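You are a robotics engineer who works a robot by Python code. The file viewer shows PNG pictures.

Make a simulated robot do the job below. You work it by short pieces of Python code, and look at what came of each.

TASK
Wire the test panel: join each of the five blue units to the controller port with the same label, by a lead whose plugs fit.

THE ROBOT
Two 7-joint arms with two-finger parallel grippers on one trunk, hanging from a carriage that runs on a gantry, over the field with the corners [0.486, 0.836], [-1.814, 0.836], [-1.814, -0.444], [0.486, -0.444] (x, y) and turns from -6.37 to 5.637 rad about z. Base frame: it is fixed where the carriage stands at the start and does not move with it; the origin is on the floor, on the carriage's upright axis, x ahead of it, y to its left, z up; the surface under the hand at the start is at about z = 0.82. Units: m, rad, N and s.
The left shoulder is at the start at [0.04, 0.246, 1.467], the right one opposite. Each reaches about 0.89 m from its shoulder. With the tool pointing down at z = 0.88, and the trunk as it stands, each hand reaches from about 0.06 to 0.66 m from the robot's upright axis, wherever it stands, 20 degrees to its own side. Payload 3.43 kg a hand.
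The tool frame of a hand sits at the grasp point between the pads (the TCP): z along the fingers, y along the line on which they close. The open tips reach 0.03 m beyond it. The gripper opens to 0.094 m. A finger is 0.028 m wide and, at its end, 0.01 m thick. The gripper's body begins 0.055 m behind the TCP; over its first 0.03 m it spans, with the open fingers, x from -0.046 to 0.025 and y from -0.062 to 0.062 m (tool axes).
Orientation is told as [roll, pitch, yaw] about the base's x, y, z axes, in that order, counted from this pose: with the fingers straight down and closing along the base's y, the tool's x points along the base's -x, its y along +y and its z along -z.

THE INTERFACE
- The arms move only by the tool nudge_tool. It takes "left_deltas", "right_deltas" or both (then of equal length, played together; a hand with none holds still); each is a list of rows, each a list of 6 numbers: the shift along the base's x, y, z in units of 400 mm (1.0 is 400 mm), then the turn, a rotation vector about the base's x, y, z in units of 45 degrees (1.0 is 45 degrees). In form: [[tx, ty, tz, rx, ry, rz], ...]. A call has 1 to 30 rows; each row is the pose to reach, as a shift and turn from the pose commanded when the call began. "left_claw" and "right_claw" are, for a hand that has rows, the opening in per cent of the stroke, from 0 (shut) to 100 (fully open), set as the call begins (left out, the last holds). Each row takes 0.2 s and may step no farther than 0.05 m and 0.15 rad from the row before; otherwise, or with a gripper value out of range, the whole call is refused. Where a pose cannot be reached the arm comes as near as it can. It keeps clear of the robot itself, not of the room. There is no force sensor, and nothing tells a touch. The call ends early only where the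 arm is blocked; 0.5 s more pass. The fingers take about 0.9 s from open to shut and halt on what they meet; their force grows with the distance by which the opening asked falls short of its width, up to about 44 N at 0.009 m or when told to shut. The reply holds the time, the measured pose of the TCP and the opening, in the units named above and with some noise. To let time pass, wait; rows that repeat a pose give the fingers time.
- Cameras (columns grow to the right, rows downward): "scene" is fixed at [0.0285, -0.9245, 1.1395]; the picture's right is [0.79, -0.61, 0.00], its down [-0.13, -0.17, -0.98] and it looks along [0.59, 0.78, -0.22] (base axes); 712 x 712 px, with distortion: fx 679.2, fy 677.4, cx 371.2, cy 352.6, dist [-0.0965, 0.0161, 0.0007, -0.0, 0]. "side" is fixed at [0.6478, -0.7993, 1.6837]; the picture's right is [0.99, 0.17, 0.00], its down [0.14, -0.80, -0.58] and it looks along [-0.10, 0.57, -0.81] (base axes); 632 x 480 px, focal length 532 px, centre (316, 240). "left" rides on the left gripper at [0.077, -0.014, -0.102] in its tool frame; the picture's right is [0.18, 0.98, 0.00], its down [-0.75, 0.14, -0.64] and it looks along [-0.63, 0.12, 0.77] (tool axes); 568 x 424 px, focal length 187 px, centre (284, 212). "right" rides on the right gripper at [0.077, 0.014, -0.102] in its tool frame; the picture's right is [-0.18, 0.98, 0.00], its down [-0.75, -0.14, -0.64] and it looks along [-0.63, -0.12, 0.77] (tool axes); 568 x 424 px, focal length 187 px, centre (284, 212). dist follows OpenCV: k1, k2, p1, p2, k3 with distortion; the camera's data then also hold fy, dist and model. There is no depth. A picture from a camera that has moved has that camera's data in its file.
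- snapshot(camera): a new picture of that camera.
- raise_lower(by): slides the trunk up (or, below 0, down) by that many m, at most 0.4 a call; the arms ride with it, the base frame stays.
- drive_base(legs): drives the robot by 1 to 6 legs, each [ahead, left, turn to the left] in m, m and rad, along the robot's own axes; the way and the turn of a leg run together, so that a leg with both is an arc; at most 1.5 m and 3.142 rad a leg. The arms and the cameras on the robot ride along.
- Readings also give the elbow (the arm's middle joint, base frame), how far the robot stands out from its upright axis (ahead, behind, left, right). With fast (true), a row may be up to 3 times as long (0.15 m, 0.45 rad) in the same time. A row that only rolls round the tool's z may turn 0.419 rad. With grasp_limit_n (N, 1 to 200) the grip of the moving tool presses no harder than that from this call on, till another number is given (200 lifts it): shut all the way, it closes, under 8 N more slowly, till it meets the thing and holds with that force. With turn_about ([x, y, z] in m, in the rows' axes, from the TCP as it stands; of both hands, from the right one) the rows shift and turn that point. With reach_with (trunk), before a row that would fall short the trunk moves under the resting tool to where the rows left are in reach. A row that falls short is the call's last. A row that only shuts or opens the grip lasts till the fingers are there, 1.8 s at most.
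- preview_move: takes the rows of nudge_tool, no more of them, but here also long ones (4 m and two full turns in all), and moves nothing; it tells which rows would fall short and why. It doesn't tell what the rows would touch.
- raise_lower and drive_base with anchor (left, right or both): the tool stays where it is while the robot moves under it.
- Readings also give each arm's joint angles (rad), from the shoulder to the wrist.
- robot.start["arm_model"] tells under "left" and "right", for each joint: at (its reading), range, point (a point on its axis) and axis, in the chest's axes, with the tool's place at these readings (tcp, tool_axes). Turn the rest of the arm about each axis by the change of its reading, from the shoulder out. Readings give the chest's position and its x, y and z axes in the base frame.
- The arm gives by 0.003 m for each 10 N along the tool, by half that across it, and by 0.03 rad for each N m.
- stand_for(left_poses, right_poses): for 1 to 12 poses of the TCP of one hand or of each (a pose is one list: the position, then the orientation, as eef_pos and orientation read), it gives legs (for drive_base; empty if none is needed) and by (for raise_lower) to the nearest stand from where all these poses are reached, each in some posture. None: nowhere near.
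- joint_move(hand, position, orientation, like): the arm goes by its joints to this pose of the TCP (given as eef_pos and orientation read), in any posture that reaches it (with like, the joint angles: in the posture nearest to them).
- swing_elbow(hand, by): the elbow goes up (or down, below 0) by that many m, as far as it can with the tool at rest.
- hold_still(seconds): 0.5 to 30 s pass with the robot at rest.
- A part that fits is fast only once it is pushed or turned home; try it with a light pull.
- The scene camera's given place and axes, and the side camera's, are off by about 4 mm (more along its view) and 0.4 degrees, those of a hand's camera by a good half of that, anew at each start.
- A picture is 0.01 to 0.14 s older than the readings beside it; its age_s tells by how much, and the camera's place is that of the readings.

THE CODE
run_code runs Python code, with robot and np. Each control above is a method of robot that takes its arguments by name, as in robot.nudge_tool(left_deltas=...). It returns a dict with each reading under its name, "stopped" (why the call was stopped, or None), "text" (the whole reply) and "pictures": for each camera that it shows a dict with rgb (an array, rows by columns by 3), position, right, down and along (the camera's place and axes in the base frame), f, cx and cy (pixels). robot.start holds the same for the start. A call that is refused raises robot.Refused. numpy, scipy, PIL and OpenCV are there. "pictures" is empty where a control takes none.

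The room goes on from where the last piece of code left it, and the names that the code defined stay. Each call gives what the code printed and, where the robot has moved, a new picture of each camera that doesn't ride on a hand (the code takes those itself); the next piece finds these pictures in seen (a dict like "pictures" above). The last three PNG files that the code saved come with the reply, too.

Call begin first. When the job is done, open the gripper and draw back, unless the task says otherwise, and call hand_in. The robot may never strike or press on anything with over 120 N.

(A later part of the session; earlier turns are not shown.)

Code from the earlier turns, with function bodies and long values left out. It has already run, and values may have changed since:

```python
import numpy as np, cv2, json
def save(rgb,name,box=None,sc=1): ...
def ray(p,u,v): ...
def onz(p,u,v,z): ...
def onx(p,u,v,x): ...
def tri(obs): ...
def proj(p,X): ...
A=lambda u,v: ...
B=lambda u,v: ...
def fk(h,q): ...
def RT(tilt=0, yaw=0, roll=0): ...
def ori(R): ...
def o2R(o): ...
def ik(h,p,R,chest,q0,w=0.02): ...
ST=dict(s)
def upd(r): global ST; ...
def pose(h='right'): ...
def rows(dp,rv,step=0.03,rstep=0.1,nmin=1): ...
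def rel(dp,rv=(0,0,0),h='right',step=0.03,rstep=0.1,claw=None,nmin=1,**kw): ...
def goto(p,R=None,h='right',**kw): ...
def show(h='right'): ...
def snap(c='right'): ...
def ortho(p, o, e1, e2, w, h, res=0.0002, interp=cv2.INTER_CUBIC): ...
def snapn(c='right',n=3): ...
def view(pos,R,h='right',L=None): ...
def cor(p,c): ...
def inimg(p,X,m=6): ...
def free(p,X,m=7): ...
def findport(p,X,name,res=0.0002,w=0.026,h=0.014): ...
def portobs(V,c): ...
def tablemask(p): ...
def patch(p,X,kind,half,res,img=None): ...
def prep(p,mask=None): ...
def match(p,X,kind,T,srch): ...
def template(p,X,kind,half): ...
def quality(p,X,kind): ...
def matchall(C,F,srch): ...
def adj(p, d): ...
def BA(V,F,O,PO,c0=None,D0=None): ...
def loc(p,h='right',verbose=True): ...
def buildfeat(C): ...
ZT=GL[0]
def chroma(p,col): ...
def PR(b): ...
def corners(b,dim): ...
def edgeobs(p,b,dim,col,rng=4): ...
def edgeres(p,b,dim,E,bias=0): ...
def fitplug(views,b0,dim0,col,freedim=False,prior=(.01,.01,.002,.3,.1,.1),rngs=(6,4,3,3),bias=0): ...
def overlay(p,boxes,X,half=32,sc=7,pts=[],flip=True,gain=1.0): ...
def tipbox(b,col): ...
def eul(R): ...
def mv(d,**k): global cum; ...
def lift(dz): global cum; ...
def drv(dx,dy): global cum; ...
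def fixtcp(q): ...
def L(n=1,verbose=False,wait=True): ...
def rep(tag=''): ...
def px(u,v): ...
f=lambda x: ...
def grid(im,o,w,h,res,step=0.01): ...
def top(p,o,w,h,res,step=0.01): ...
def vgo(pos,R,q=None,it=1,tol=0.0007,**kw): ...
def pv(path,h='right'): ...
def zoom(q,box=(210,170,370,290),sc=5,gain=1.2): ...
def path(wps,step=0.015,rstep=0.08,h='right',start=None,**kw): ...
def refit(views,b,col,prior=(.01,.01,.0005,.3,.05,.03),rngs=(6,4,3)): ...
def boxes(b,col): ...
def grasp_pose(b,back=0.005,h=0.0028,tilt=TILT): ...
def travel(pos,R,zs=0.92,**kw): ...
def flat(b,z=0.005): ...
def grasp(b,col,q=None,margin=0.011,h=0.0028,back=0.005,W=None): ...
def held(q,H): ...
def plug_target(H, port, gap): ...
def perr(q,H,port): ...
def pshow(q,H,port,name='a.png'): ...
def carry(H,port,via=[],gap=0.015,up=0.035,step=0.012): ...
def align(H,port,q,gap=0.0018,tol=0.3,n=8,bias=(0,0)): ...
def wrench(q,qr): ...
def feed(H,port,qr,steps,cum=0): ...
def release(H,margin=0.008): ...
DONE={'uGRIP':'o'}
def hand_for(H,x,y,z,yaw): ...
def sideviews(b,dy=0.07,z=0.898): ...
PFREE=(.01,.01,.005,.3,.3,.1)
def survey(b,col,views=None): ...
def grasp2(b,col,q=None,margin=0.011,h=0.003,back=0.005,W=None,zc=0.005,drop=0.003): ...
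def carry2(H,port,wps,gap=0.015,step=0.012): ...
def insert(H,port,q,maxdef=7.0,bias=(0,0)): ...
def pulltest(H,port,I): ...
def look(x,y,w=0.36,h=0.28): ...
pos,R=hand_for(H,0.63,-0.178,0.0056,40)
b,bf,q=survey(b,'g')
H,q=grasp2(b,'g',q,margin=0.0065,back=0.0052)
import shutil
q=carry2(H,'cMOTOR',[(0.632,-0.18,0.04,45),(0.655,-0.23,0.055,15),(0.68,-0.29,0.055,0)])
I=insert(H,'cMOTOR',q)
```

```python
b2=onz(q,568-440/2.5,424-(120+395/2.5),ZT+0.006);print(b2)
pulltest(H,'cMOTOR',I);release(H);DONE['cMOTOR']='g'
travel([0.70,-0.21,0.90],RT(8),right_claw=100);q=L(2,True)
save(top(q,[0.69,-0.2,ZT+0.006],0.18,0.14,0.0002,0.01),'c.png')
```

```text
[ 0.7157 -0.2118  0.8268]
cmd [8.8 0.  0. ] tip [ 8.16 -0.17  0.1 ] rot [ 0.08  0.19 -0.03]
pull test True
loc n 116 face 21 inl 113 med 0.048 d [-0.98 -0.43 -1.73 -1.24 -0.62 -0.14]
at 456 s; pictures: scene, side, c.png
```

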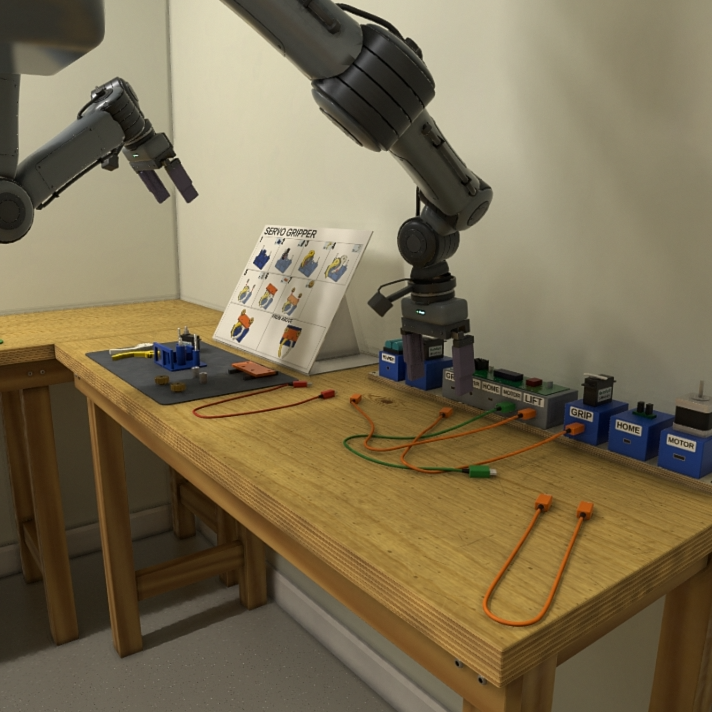

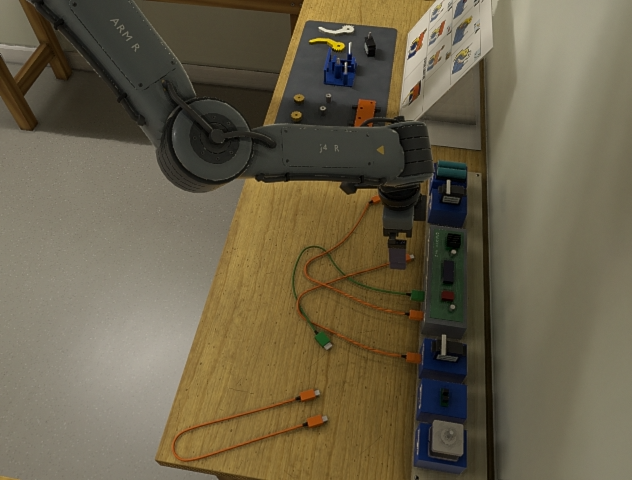

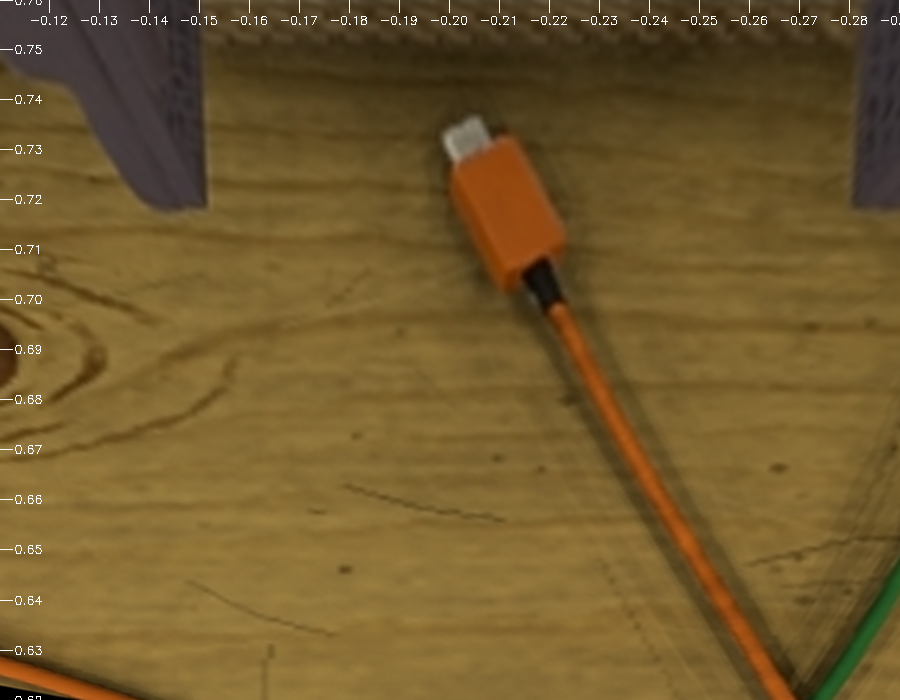

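```python
def front(pos,R,gap):
    P=np.array([[a,sg*(gap/2+0.016),z] for a in(-0.016,0.016) for sg in(-1,1) for z in(0.03,0.0)])
    return (pos+P@R.T)[:,0].max()
def survey(b,col):
    b=flat(b);vs=sideviews(b)
    b=refit(vs,b,col,(.02,.02,.001,.5,.02,.02),(9,7,5,4))
    pos,R=grasp_pose(b);ax=PR(flat(b))[:,0]
    p1=pos+0.03*ax+[0,0,0.045];p1[0]-=max(0,front(p1,R,0.05)-0.745)
    p0,Rc=pose();path([([min(p0[0],0.70),p0[1],0.905],None),(p1+[-0.01,0,0.008],R),(p1,R)],step=0.025,rstep=0.1,right_claw=50);vs.append(L(2))
    bf=refit(vs,flat(b),col,PFREE,(4,3,3))
    b=refit(vs,flat(b),col,(.01,.01,.0001,.3,.001,.001),(4,3))
    save(np.hstack([overlay(w,boxes(b,col),b[:3],44,6) for w in vs]),'b.png')
    save(top(vs[-1],[b[0]-0.01,b[1],ZT+0.003],0.18,0.14,0.0002,0.01),'c.png')
    return b,bf,vs[-1]
b,bf,q=survey([0.7165,-0.211,0,np.radians(26),0,0],'o');show()
print(front(*grasp_pose(b),0.025))
```

```text
plug [ 717.5 -211.6] z 4.8 [25.9  2.4 -6.2] err 0.31 150
plug [ 717.6 -211.6] z 4.8 [26.5  3.3 -1.4] err 0.32 216
plug [ 717.4 -211.6] z 4.96 [27.2  0.  -0. ] err 0.3 218
right [0.708, -0.2011, 0.8963] [ 0.23 -8.19 26.13] gap 0.0467 q [0.799, 0.492, -1.211, 1.103, -1.011, -0.529, 1.407] t 462.0
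0.7400948213145971
at 462 s; pictures: scene, side, b.png, c.png
```

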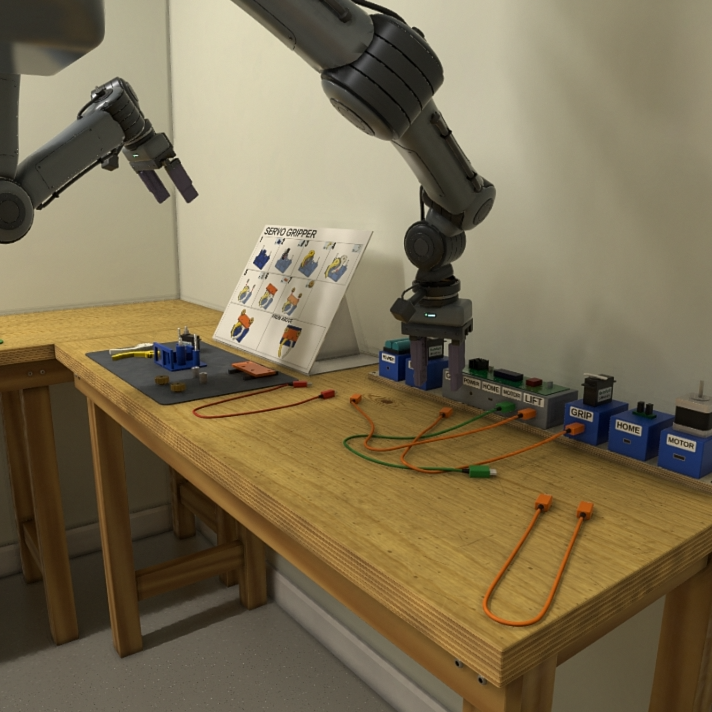

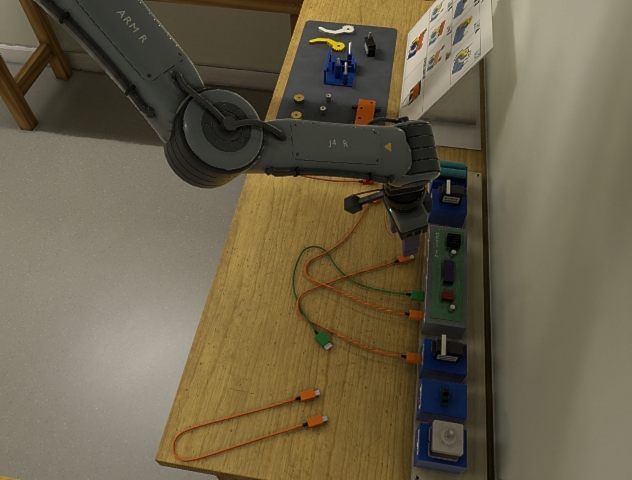

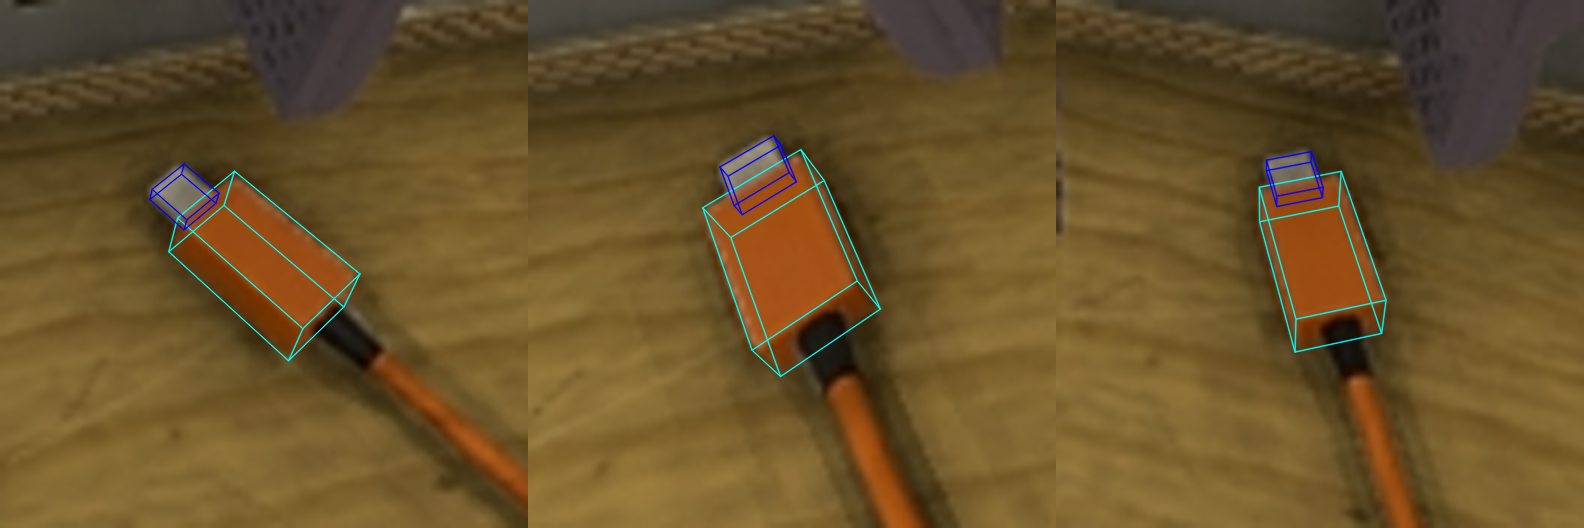

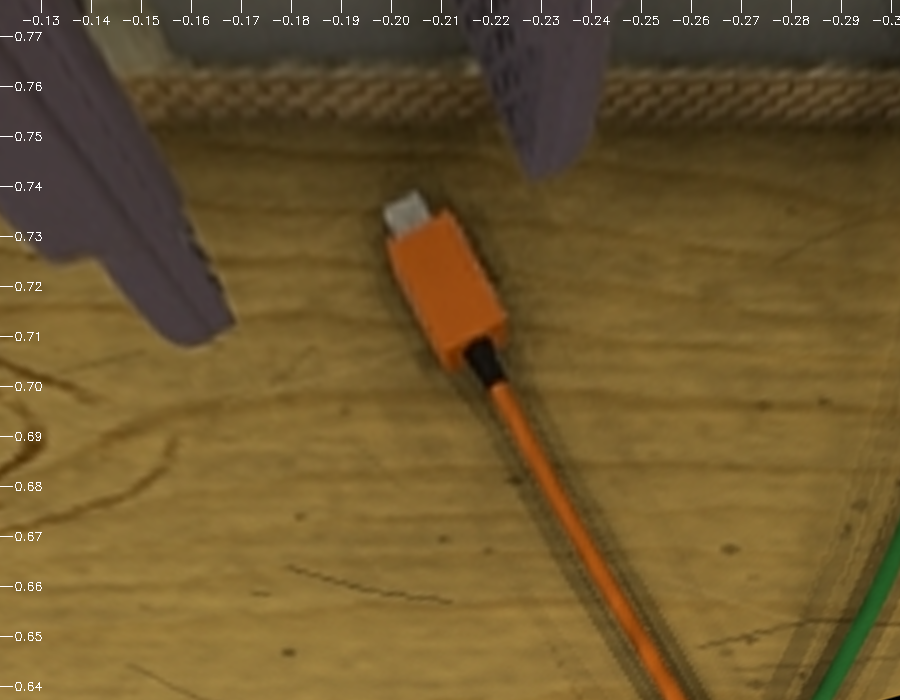

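```python
b[3]=np.radians(26.3)
H,q=grasp2(b,'o',q,margin=0.009,back=0.0055,h=0.0027)
shutil.copy('a.png','c.png')
q=carry2(H,'cGRIP',[(0.712,-0.212,0.025,26),(0.708,-0.195,0.038,5)])
```

```text
tip err [-0.41  0.23  1.57] [-0.07 -7.78 26.13]
light gap 0.0136
seated [-0.21  0.09  1.07] [ 0.04 -0.05  0.01]
right [0.7077, -0.2145, 0.8544] [ 0.   -8.08 26.01] gap 0.0127 q [0.791, 0.44, -1.276, 0.929, -0.894, -0.447, 1.3] t 472.5
after close [-0.07 -0.07  1.02] [ 0.17 -0.1   0.04]
in hand [-5.5369 -1.161  28.5502]
loc n 95 face 13 inl 94 med 0.047 d [-1.18  0.61 -1.25  1.32  0.2  -0.41]
(array([-13.5897,  -0.2101,  -2.5251]), array([ 0.1605,  0.1462, -0.0624]))
right [0.7141, -0.1848, 0.8777] [-0.06 -7.79  0.17] gap 0.0127 q [0.749, 0.386, -1.117, 0.988, -0.979, -0.668, 1.751] t 475.5
at 475 s; pictures: scene, side, c.png, a.png, b.png
```

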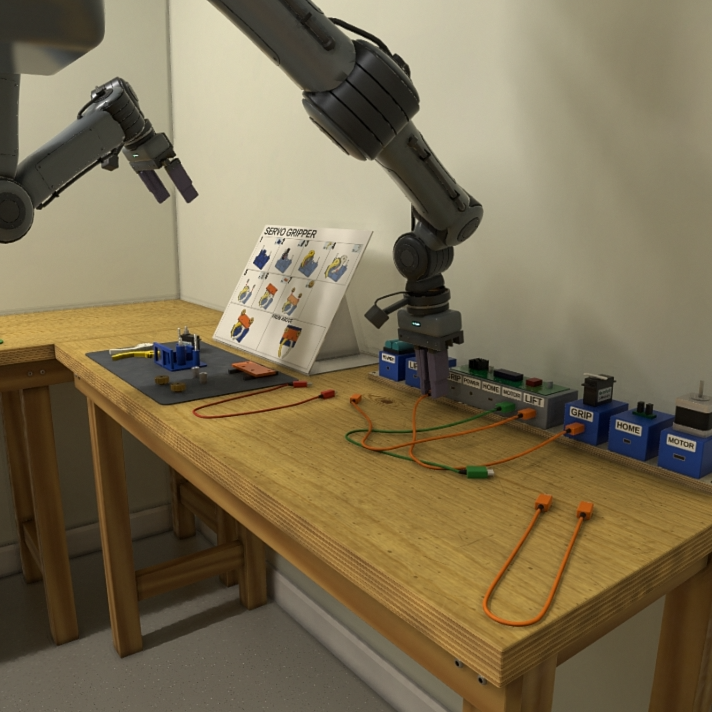

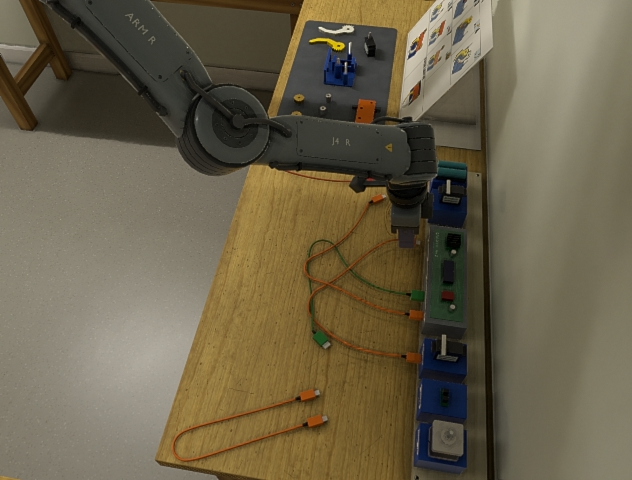

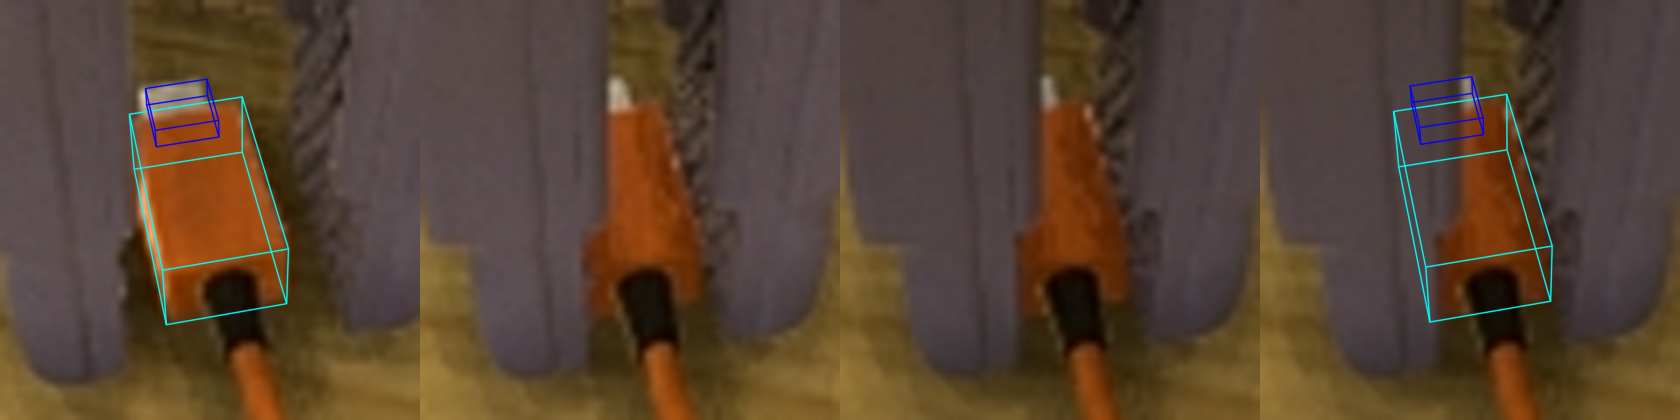

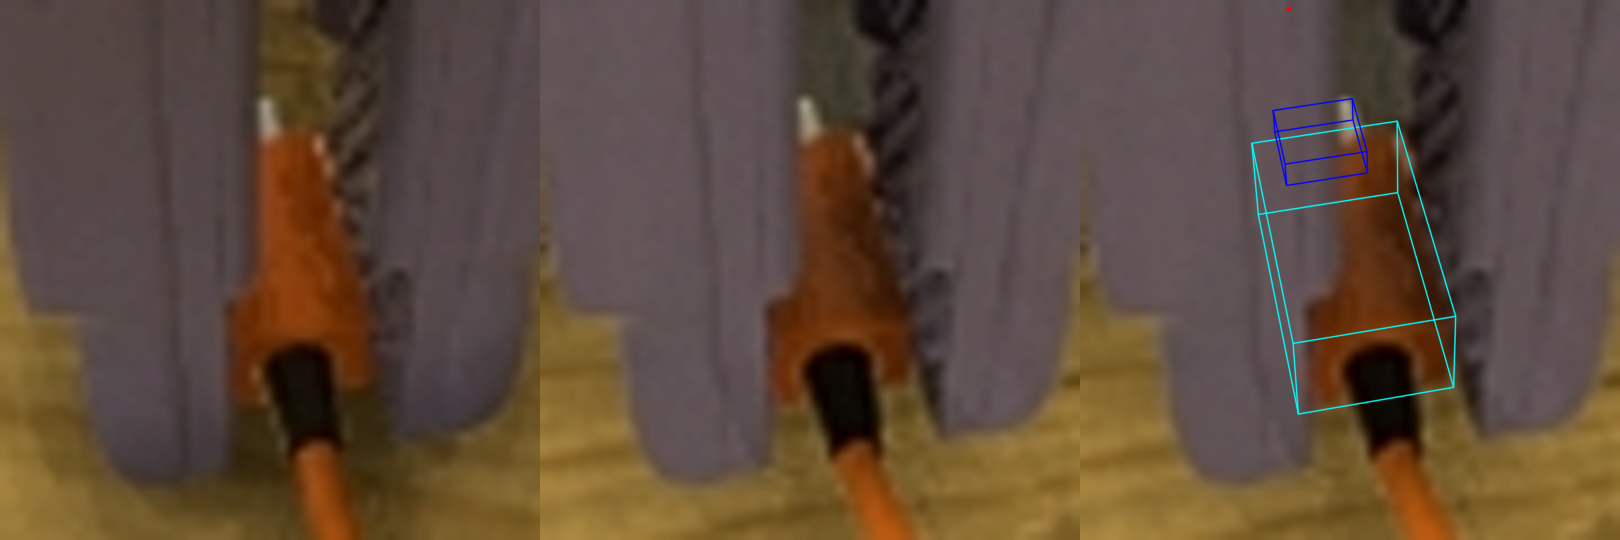

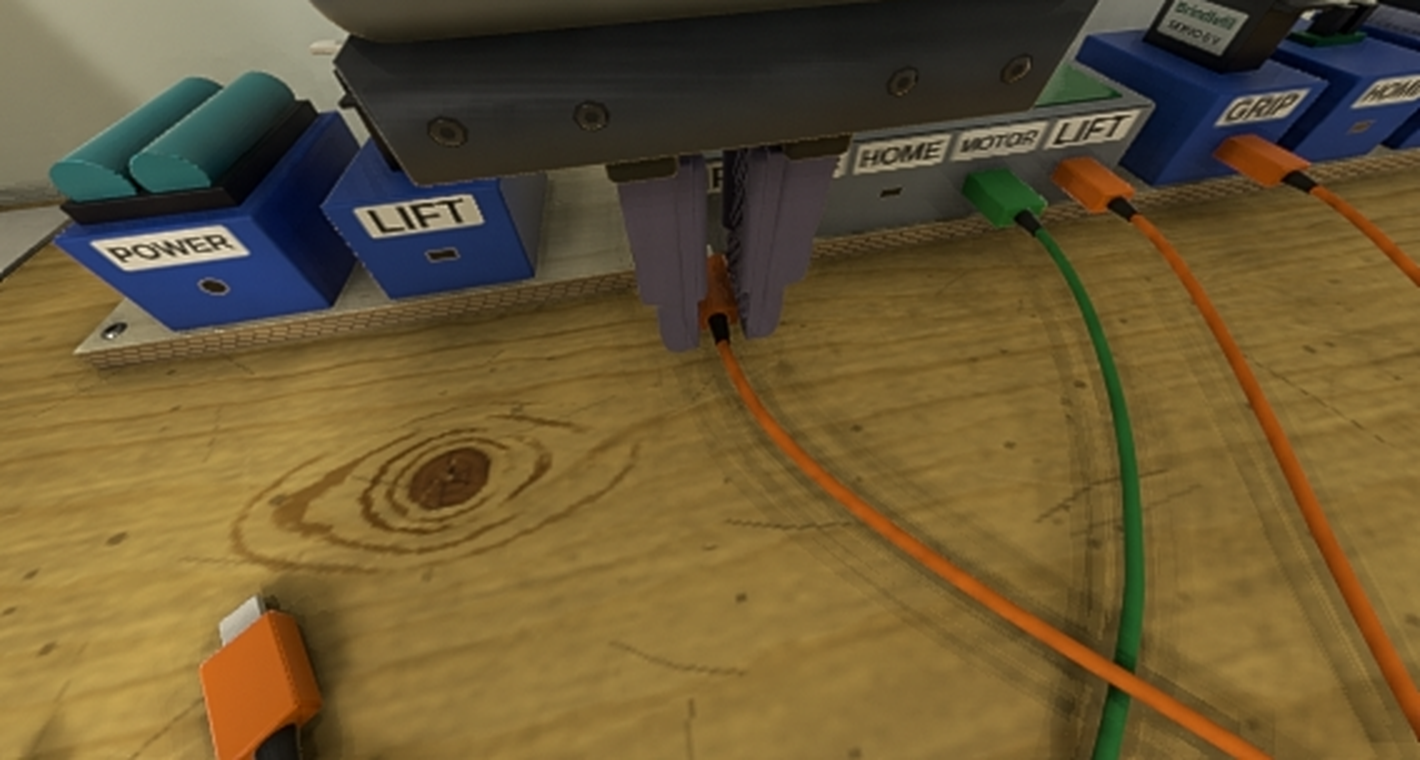

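```python
I=insert(H,'cGRIP',q);shutil.copy('a.png','c.png')
if I['home'] and pulltest(H,'cGRIP',I):
    release(H);DONE['cGRIP']='o'
    W=look(0.58,-0.27,0.48,0.28)
```

```text
align [-11.79  -0.21  -2.53] [ 0.16  0.15 -0.06]
align [-0.44 -0.64 -0.28] [ 0.16  0.14 -0.04]
align [ 0.13  0.1  -0.35] [ 0.16  0.14 -0.05]
cmd [1.5 0.  0. ] tip [-0.26  0.17 -0.04] rot [-0.02 -0.04 -0.01]
cmd [3. 0. 0.] tip [ 0.59 -0.08 -0.02] rot [-0.05  0.06 -0.04]
cmd [4.5 0.  0. ] tip [ 1.48  0.09 -0.01] rot [-0.02  0.15  0.  ]
cmd [6. 0. 0.] tip [ 2.28  0.19 -0.03] rot [-0.05  0.3   0.01]
cmd [7.5 0.  0. ] tip [ 3.11  0.14 -0.03] rot [0.   0.36 0.05]
cmd [9. 0. 0.] tip [ 3.84  0.16 -0.04] rot [-0.1   0.45  0.  ]
cmd [10.5  0.   0. ] tip [ 5.72  0.25 -0.02] rot [-0.05  0.38  0.06]
cmd [12.  0.  0.] tip [ 6.48  0.29 -0.05] rot [-0.04  0.4   0.09]
cmd [13.5  0.   0. ] tip [ 8.    0.19 -0.07] rot [0.02 0.41 0.15]
cmd [15.  0.  0.] tip [ 8.1   0.18 -0.11] rot [0.02 0.45 0.15]
HOME depth 8.1 deficit 5.23
cmd [8.5 0.  0. ] tip [ 8.11  0.19 -0.01] rot [-0.08 -0.06 -0.09]
pull test True
loc n 143 face 13 inl 140 med 0.061 d [ 0.5  -0.2  -0.27 -0.2  -0.31 -0.91]
loc n 144 face 4 inl 136 med 0.047 d [-0.04  1.54 -0.24  0.34  0.16 -0.06]
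at 501 s; pictures: scene, side, c.png, a.png, b.png
```

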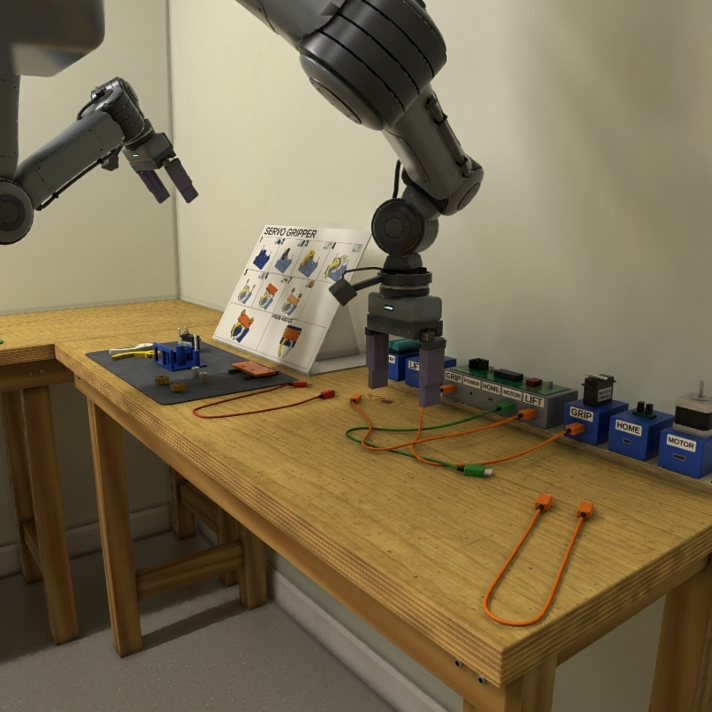

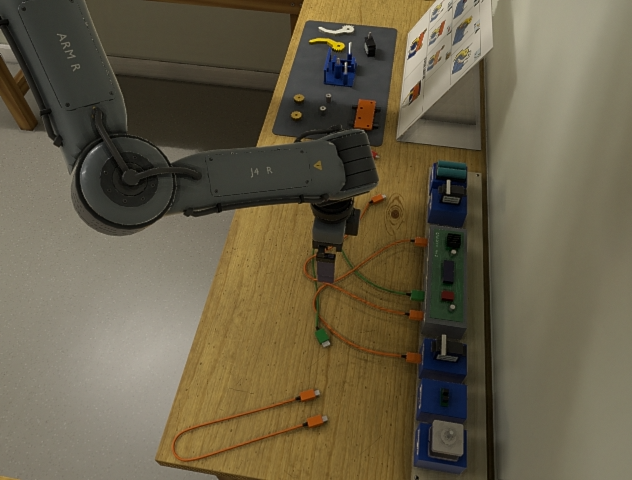

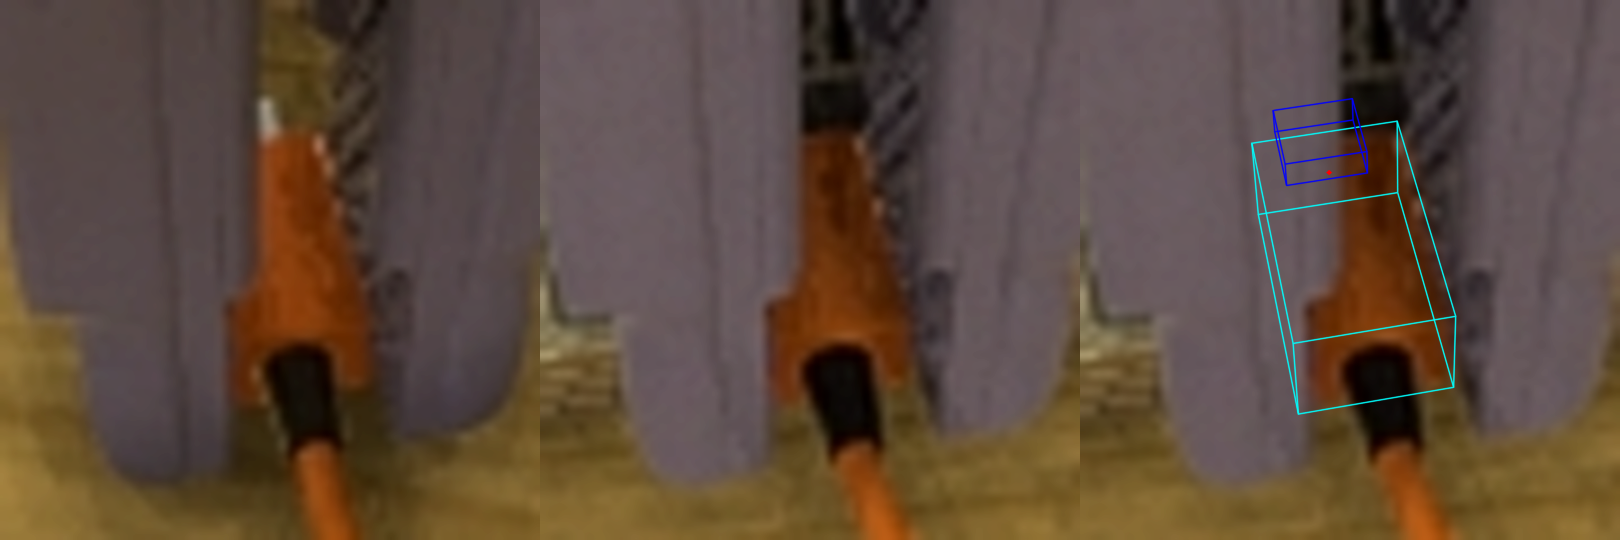

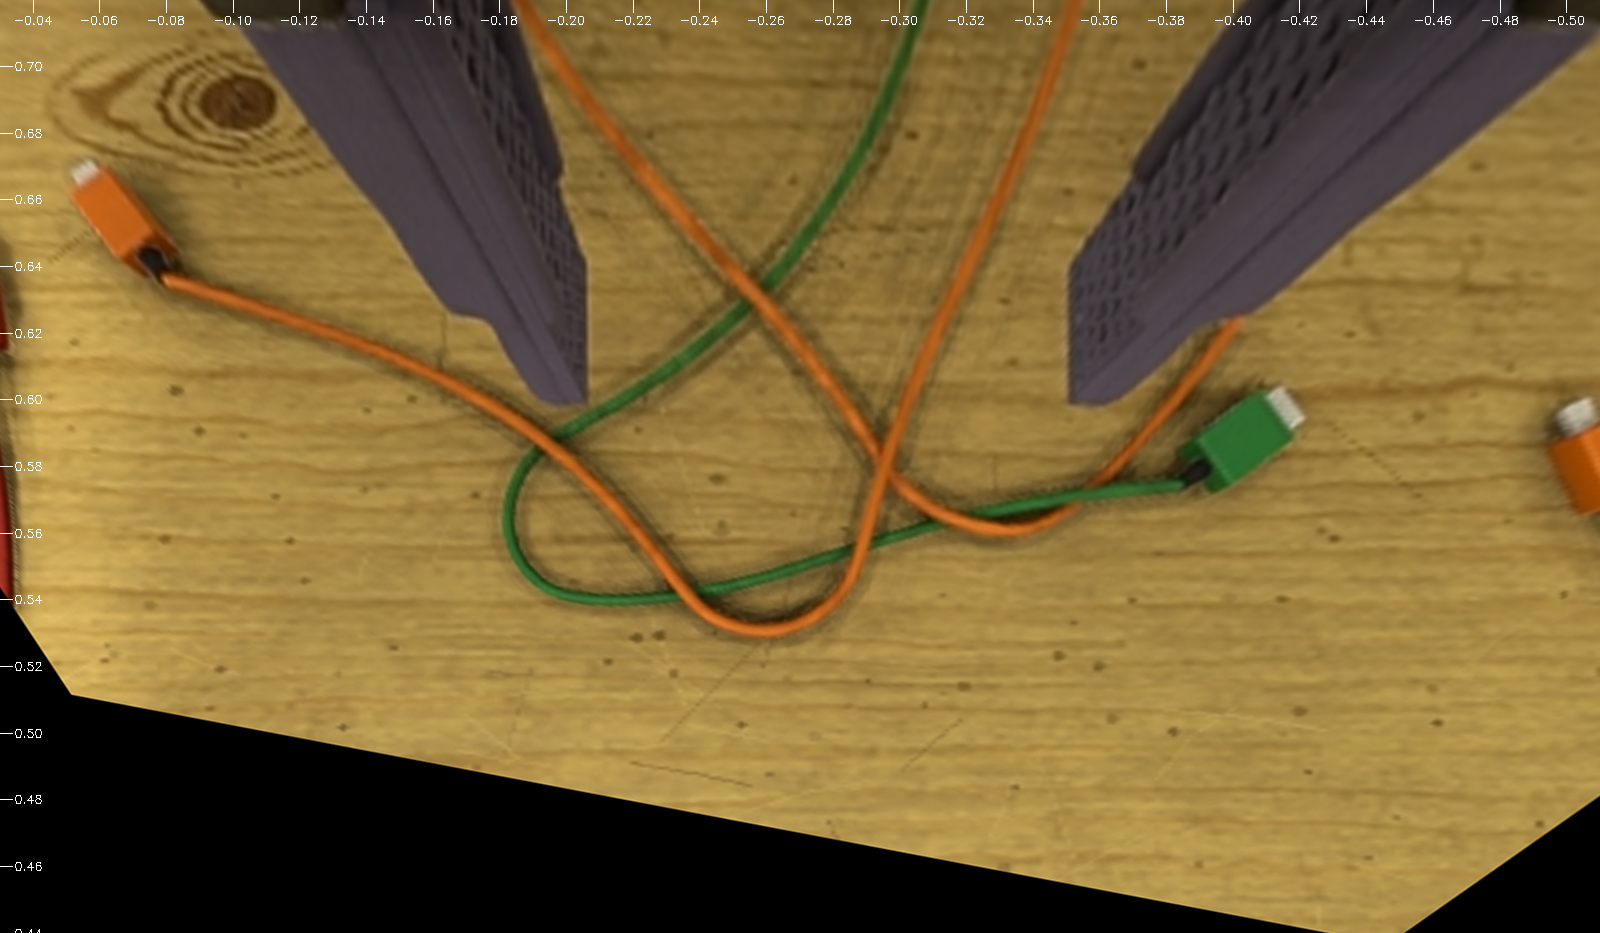

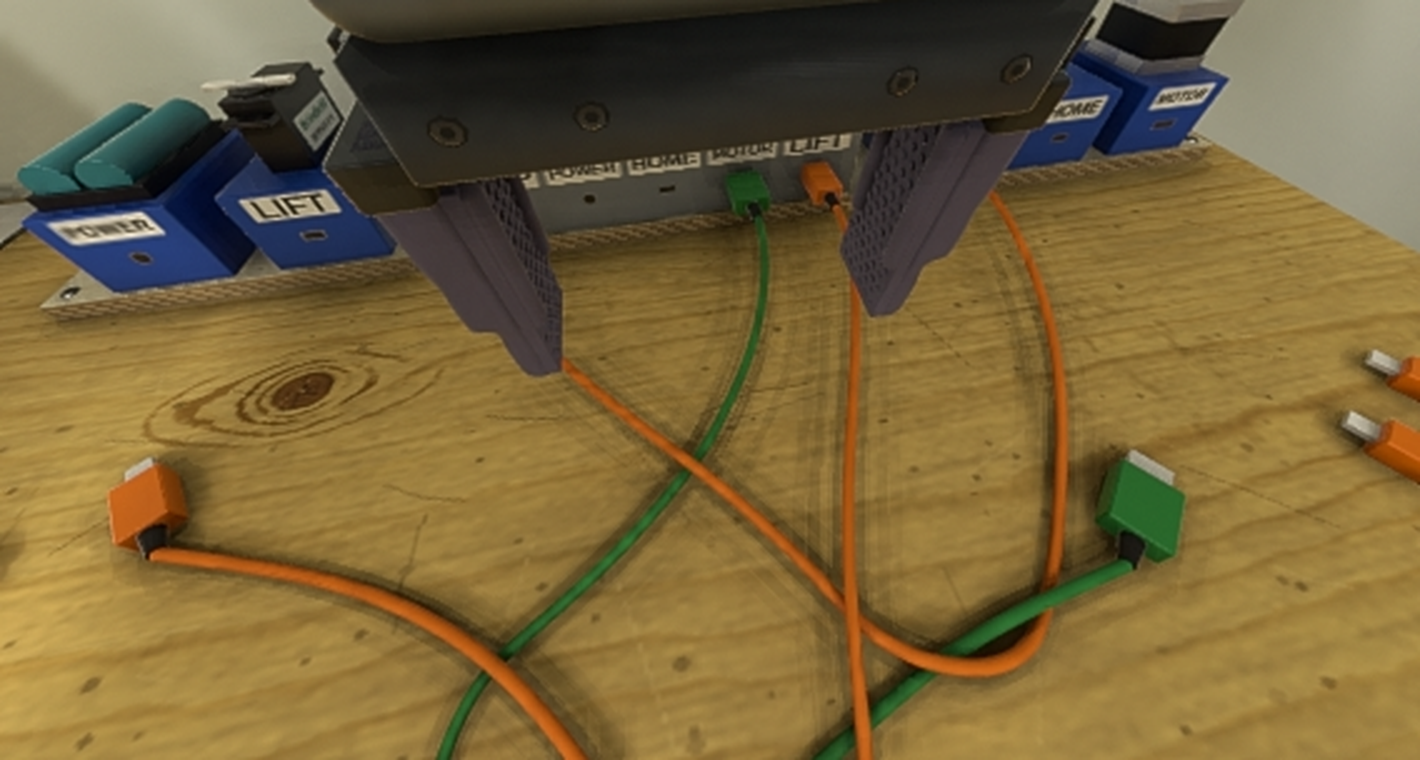

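```python
upd(robot.drive_base(legs=[[0.03,-0.15,0]]));show();print(ST['right_elbow'])
b,bf,q=survey([0.587,-0.402,0,np.radians(-54),0,0],'g');show()
```

```text
right [0.6104, -0.4199, 0.9204] [ 0.11 -0.17  0.11] gap 0.0941 q [0.574, 0.778, -1.042, 1.571, -1.271, -0.639, 2.075] t 502.3
[0.4094, -0.6146, 1.2561]
plug [ 585.9 -398.9] z 5.53 [-53.    7.8  -1.6] err 0.37 255
plug [ 585.9 -398.9] z 5.5 [-53.1   9.2  -1.4] err 0.23 343
plug [ 585.9 -398.9] z 5.12 [-53.2   0.   -0. ] err 0.22 344
right [0.5994, -0.4166, 0.898] [  0.    -8.14 -53.  ] gap 0.0464 q [0.398, 0.705, -0.89, 1.587, -1.225, -0.92, 2.916] t 510.2
at 510 s; pictures: scene, side, b.png, c.png
```

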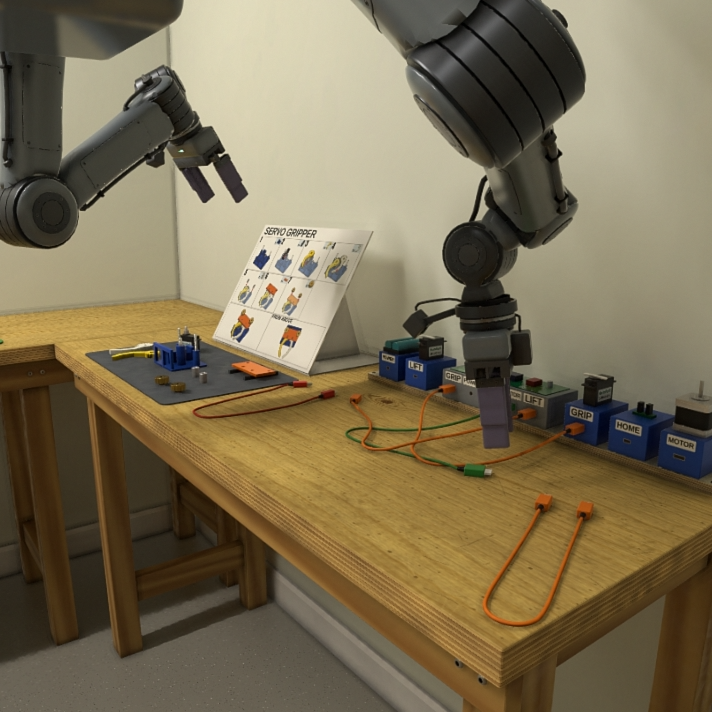

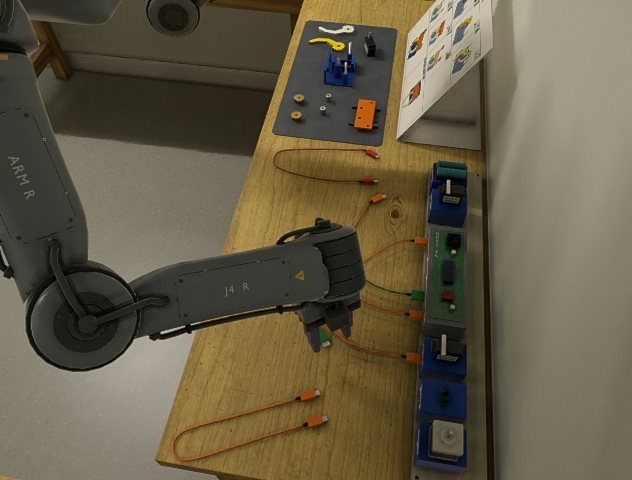

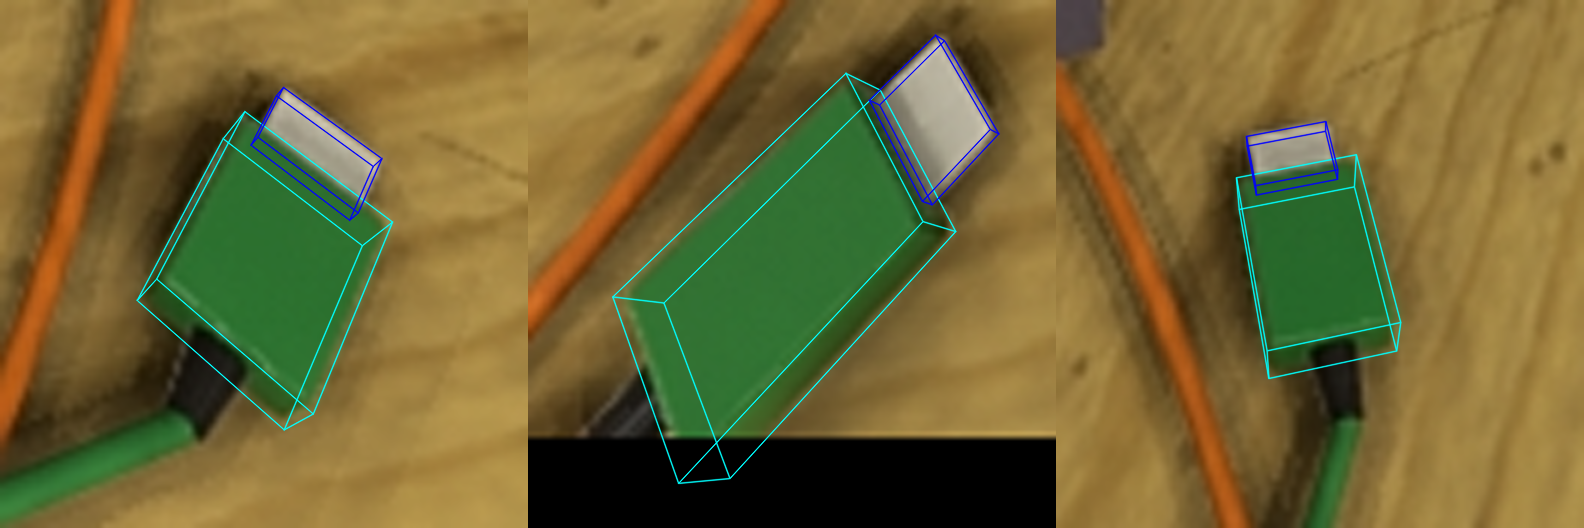

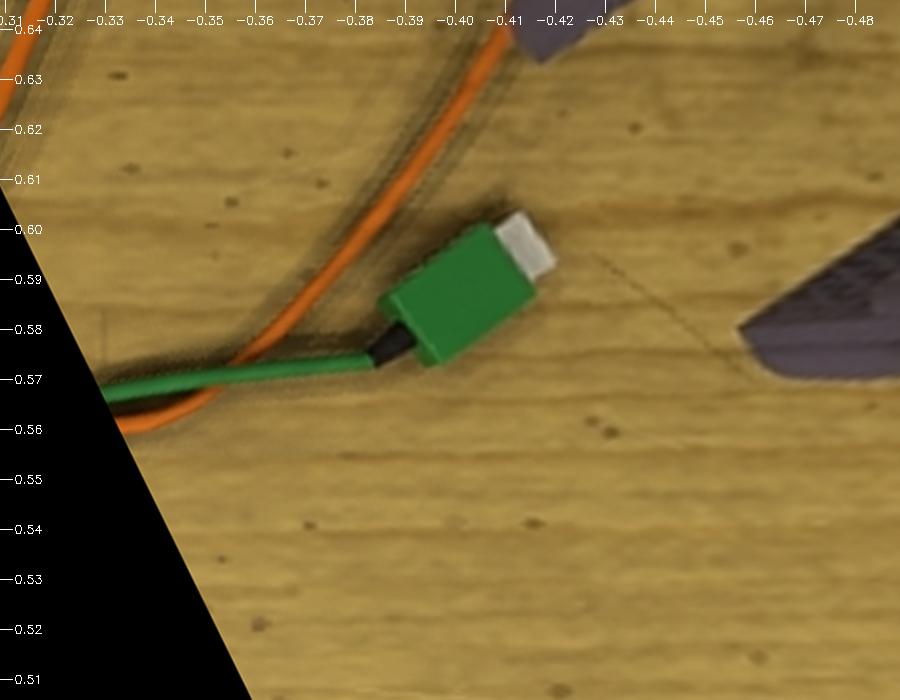

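```python
upd(robot.swing_elbow(hand='right',by=-0.03));show()
H,q=grasp(flat(b,0.0053),'g',None,margin=0.006,h=0.004,back=-0.011)
ok=path([hand_for(H,0.587,-0.402,0.011,-53),hand_for(H,0.607,-0.447,0.011,-35)],step=0.006)
pos,R=hand_for(H,0.607,-0.447,0.0053,-35)
q=vgo(pos,R,None,step=0.003);b=held(q,H);print(b)
rel([0,0,0],claw=30,nmin=6);rel([0,0,0.04])
b,bf,q=survey(b,'g');show()
```

```text
right [0.5991, -0.4166, 0.8978] [ -0.17  -7.96 -53.17] gap 0.0464 q [0.264, 0.625, -0.66, 1.573, -1.272, -1.033, 2.793] t 511.0
tip err [0.72 0.58 0.71] [ -0.    -7.99 -53.06]
right [0.5925, -0.4023, 0.8547] [  0.23  -8.08 -53.06] gap 0.0165 q [0.248, 0.606, -0.759, 1.491, -1.021, -1.014, 2.628] t 517.8
after close [1.79 1.1  0.85] [  0.2   -7.95 -53.11]
in hand [11.4986 -3.3841 26.9949]
[ 0.6073 -0.4472  0.8261 -0.6083 -0.0011 -0.0012]
plug [ 607.6 -446. ] z 6.15 [-41.2   1.1 -16.1] err 0.21 266
plug [ 607.6 -445.8] z 5.47 [-41.6   1.5  -7.2] err 0.25 357
plug [ 607.7 -445.7] z 5.05 [-41.4   0.   -0. ] err 0.29 357
right [0.6254, -0.4609, 0.8997] [  0.23  -8.08 -41.02] gap 0.0471 q [0.342, 0.747, -0.754, 1.531, -1.141, -0.866, 2.496] t 532.2
at 532 s; pictures: scene, side, a.png, b.png, c.png
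```

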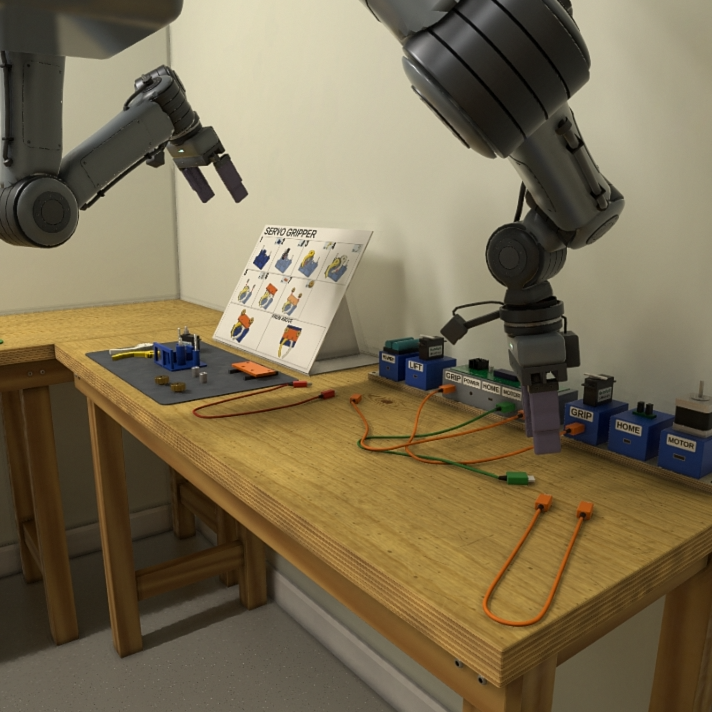

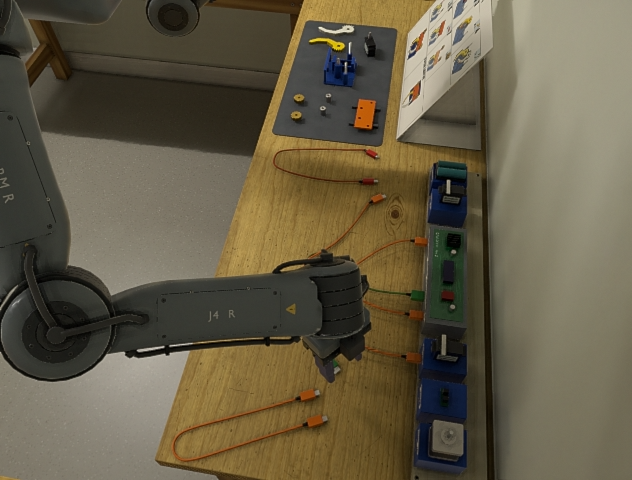

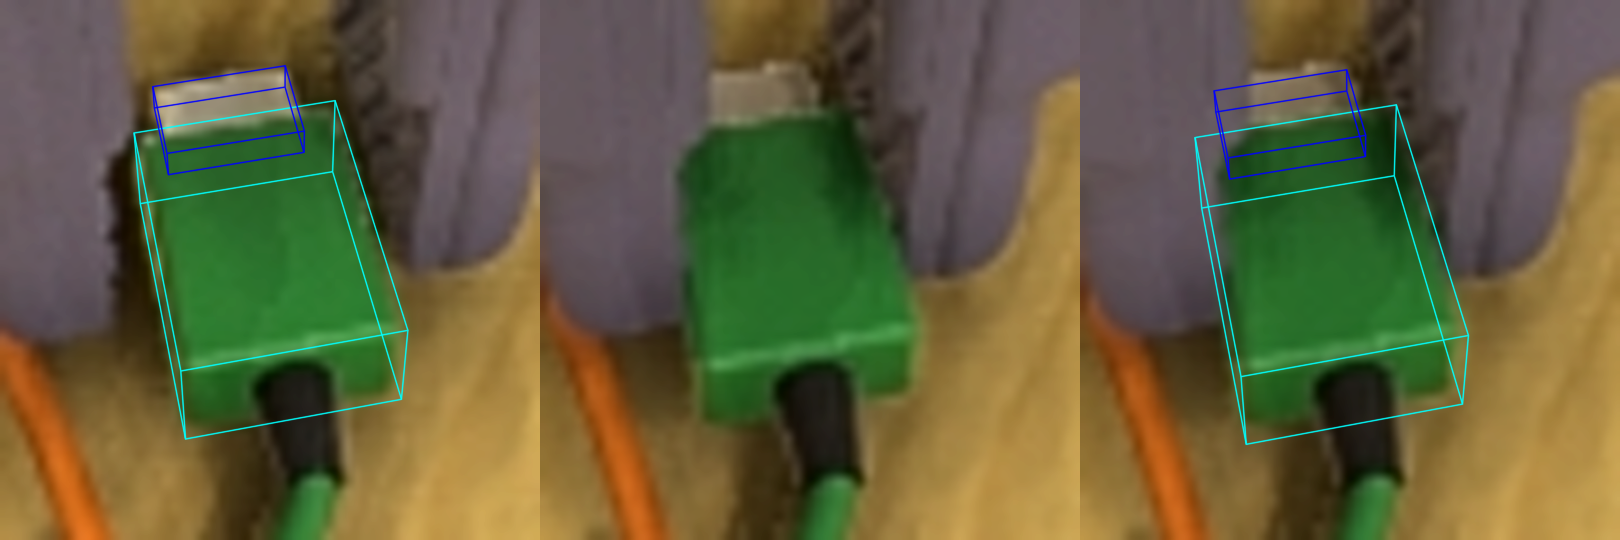

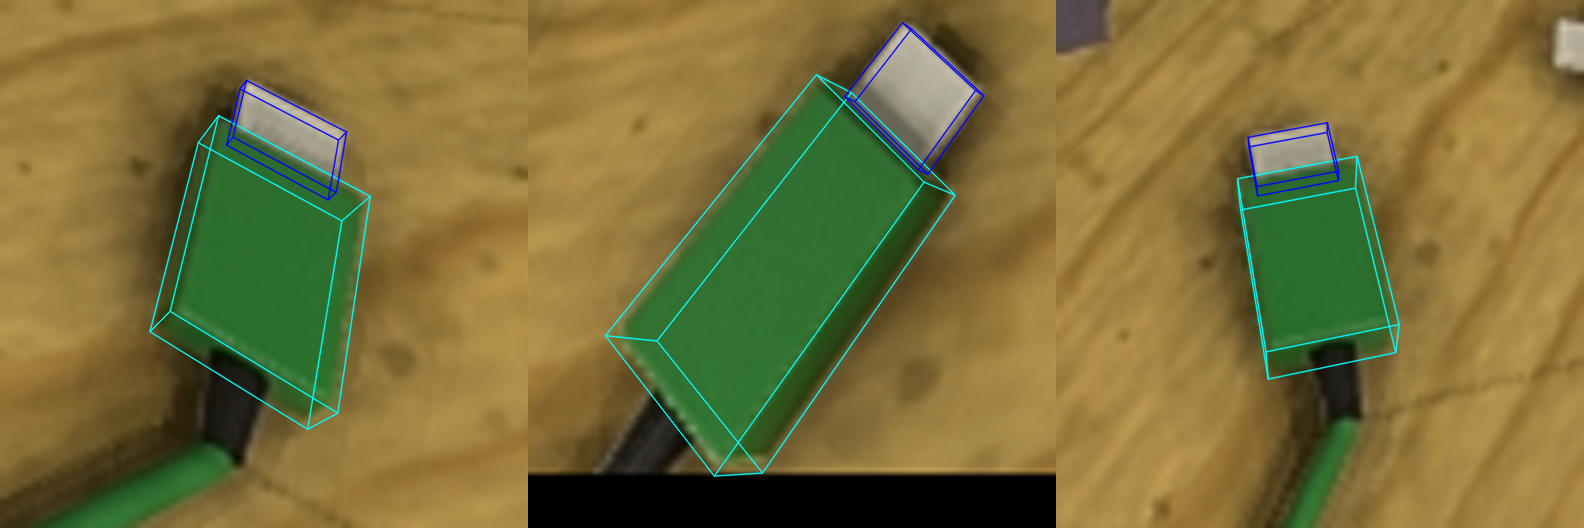

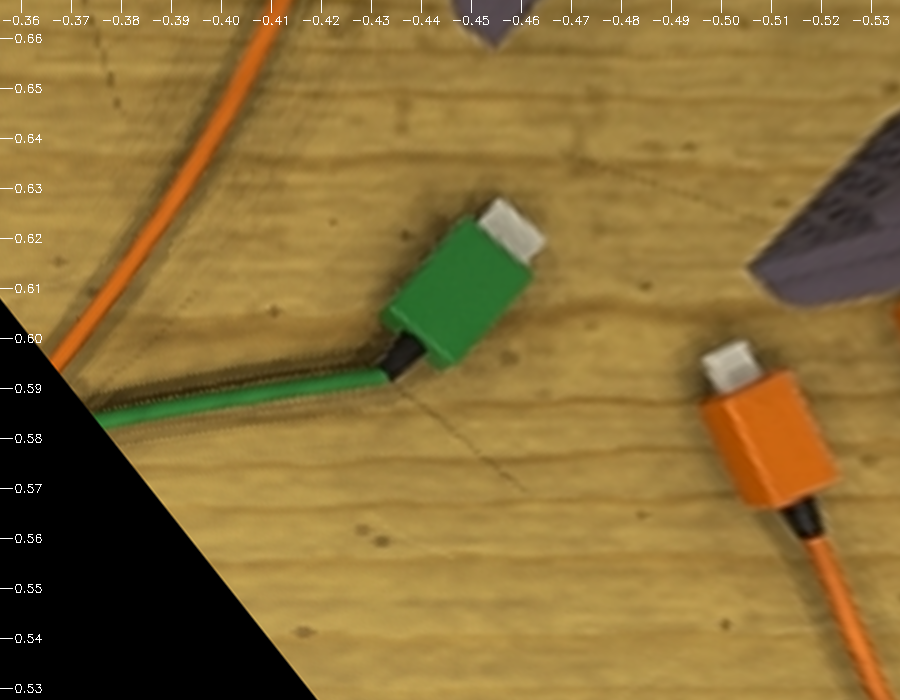

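```python
H,q=grasp2(b,'g',q,margin=0.008,back=0.0055,h=0.0027)
ok=path([hand_for(H,0.612,-0.45,0.025,-40),hand_for(H,0.66,-0.49,0.035,-30),hand_for(H,0.685,-0.525,0.04,-15)],step=0.008)
q=L(2,True);show()
save(q['rgb'][::-1,::-1],'b.png',(0,120,568,424),2.5)
```

```text
tip err [-1.03 -1.46  1.33] [  0.13  -8.07 -41.52]
light gap 0.0174
seated [-0.94 -1.49  1.27] [-0.02 -0.03 -0.01]
right [0.6003, -0.4401, 0.8554] [  0.17  -8.14 -41.6 ] gap 0.0169 q [0.302, 0.717, -0.853, 1.489, -0.953, -0.878, 2.426] t 543.3
after close [-0.82 -1.51  1.26] [-0.02 -0.03 -0.01]
in hand [-4.8042  0.421  28.7171]
loc n 82 face 4 inl 82 med 0.036 d [ 0.34 -1.19 -0.08 -0.61  1.85 -0.33]
right [0.6771, -0.5203, 0.8847] [ -0.4   -8.19 -15.01] gap 0.0169 q [0.492, 0.799, -0.88, 1.295, -0.983, -0.623, 1.857] t 547.6
at 548 s; pictures: scene, side, a.png, b.png
```

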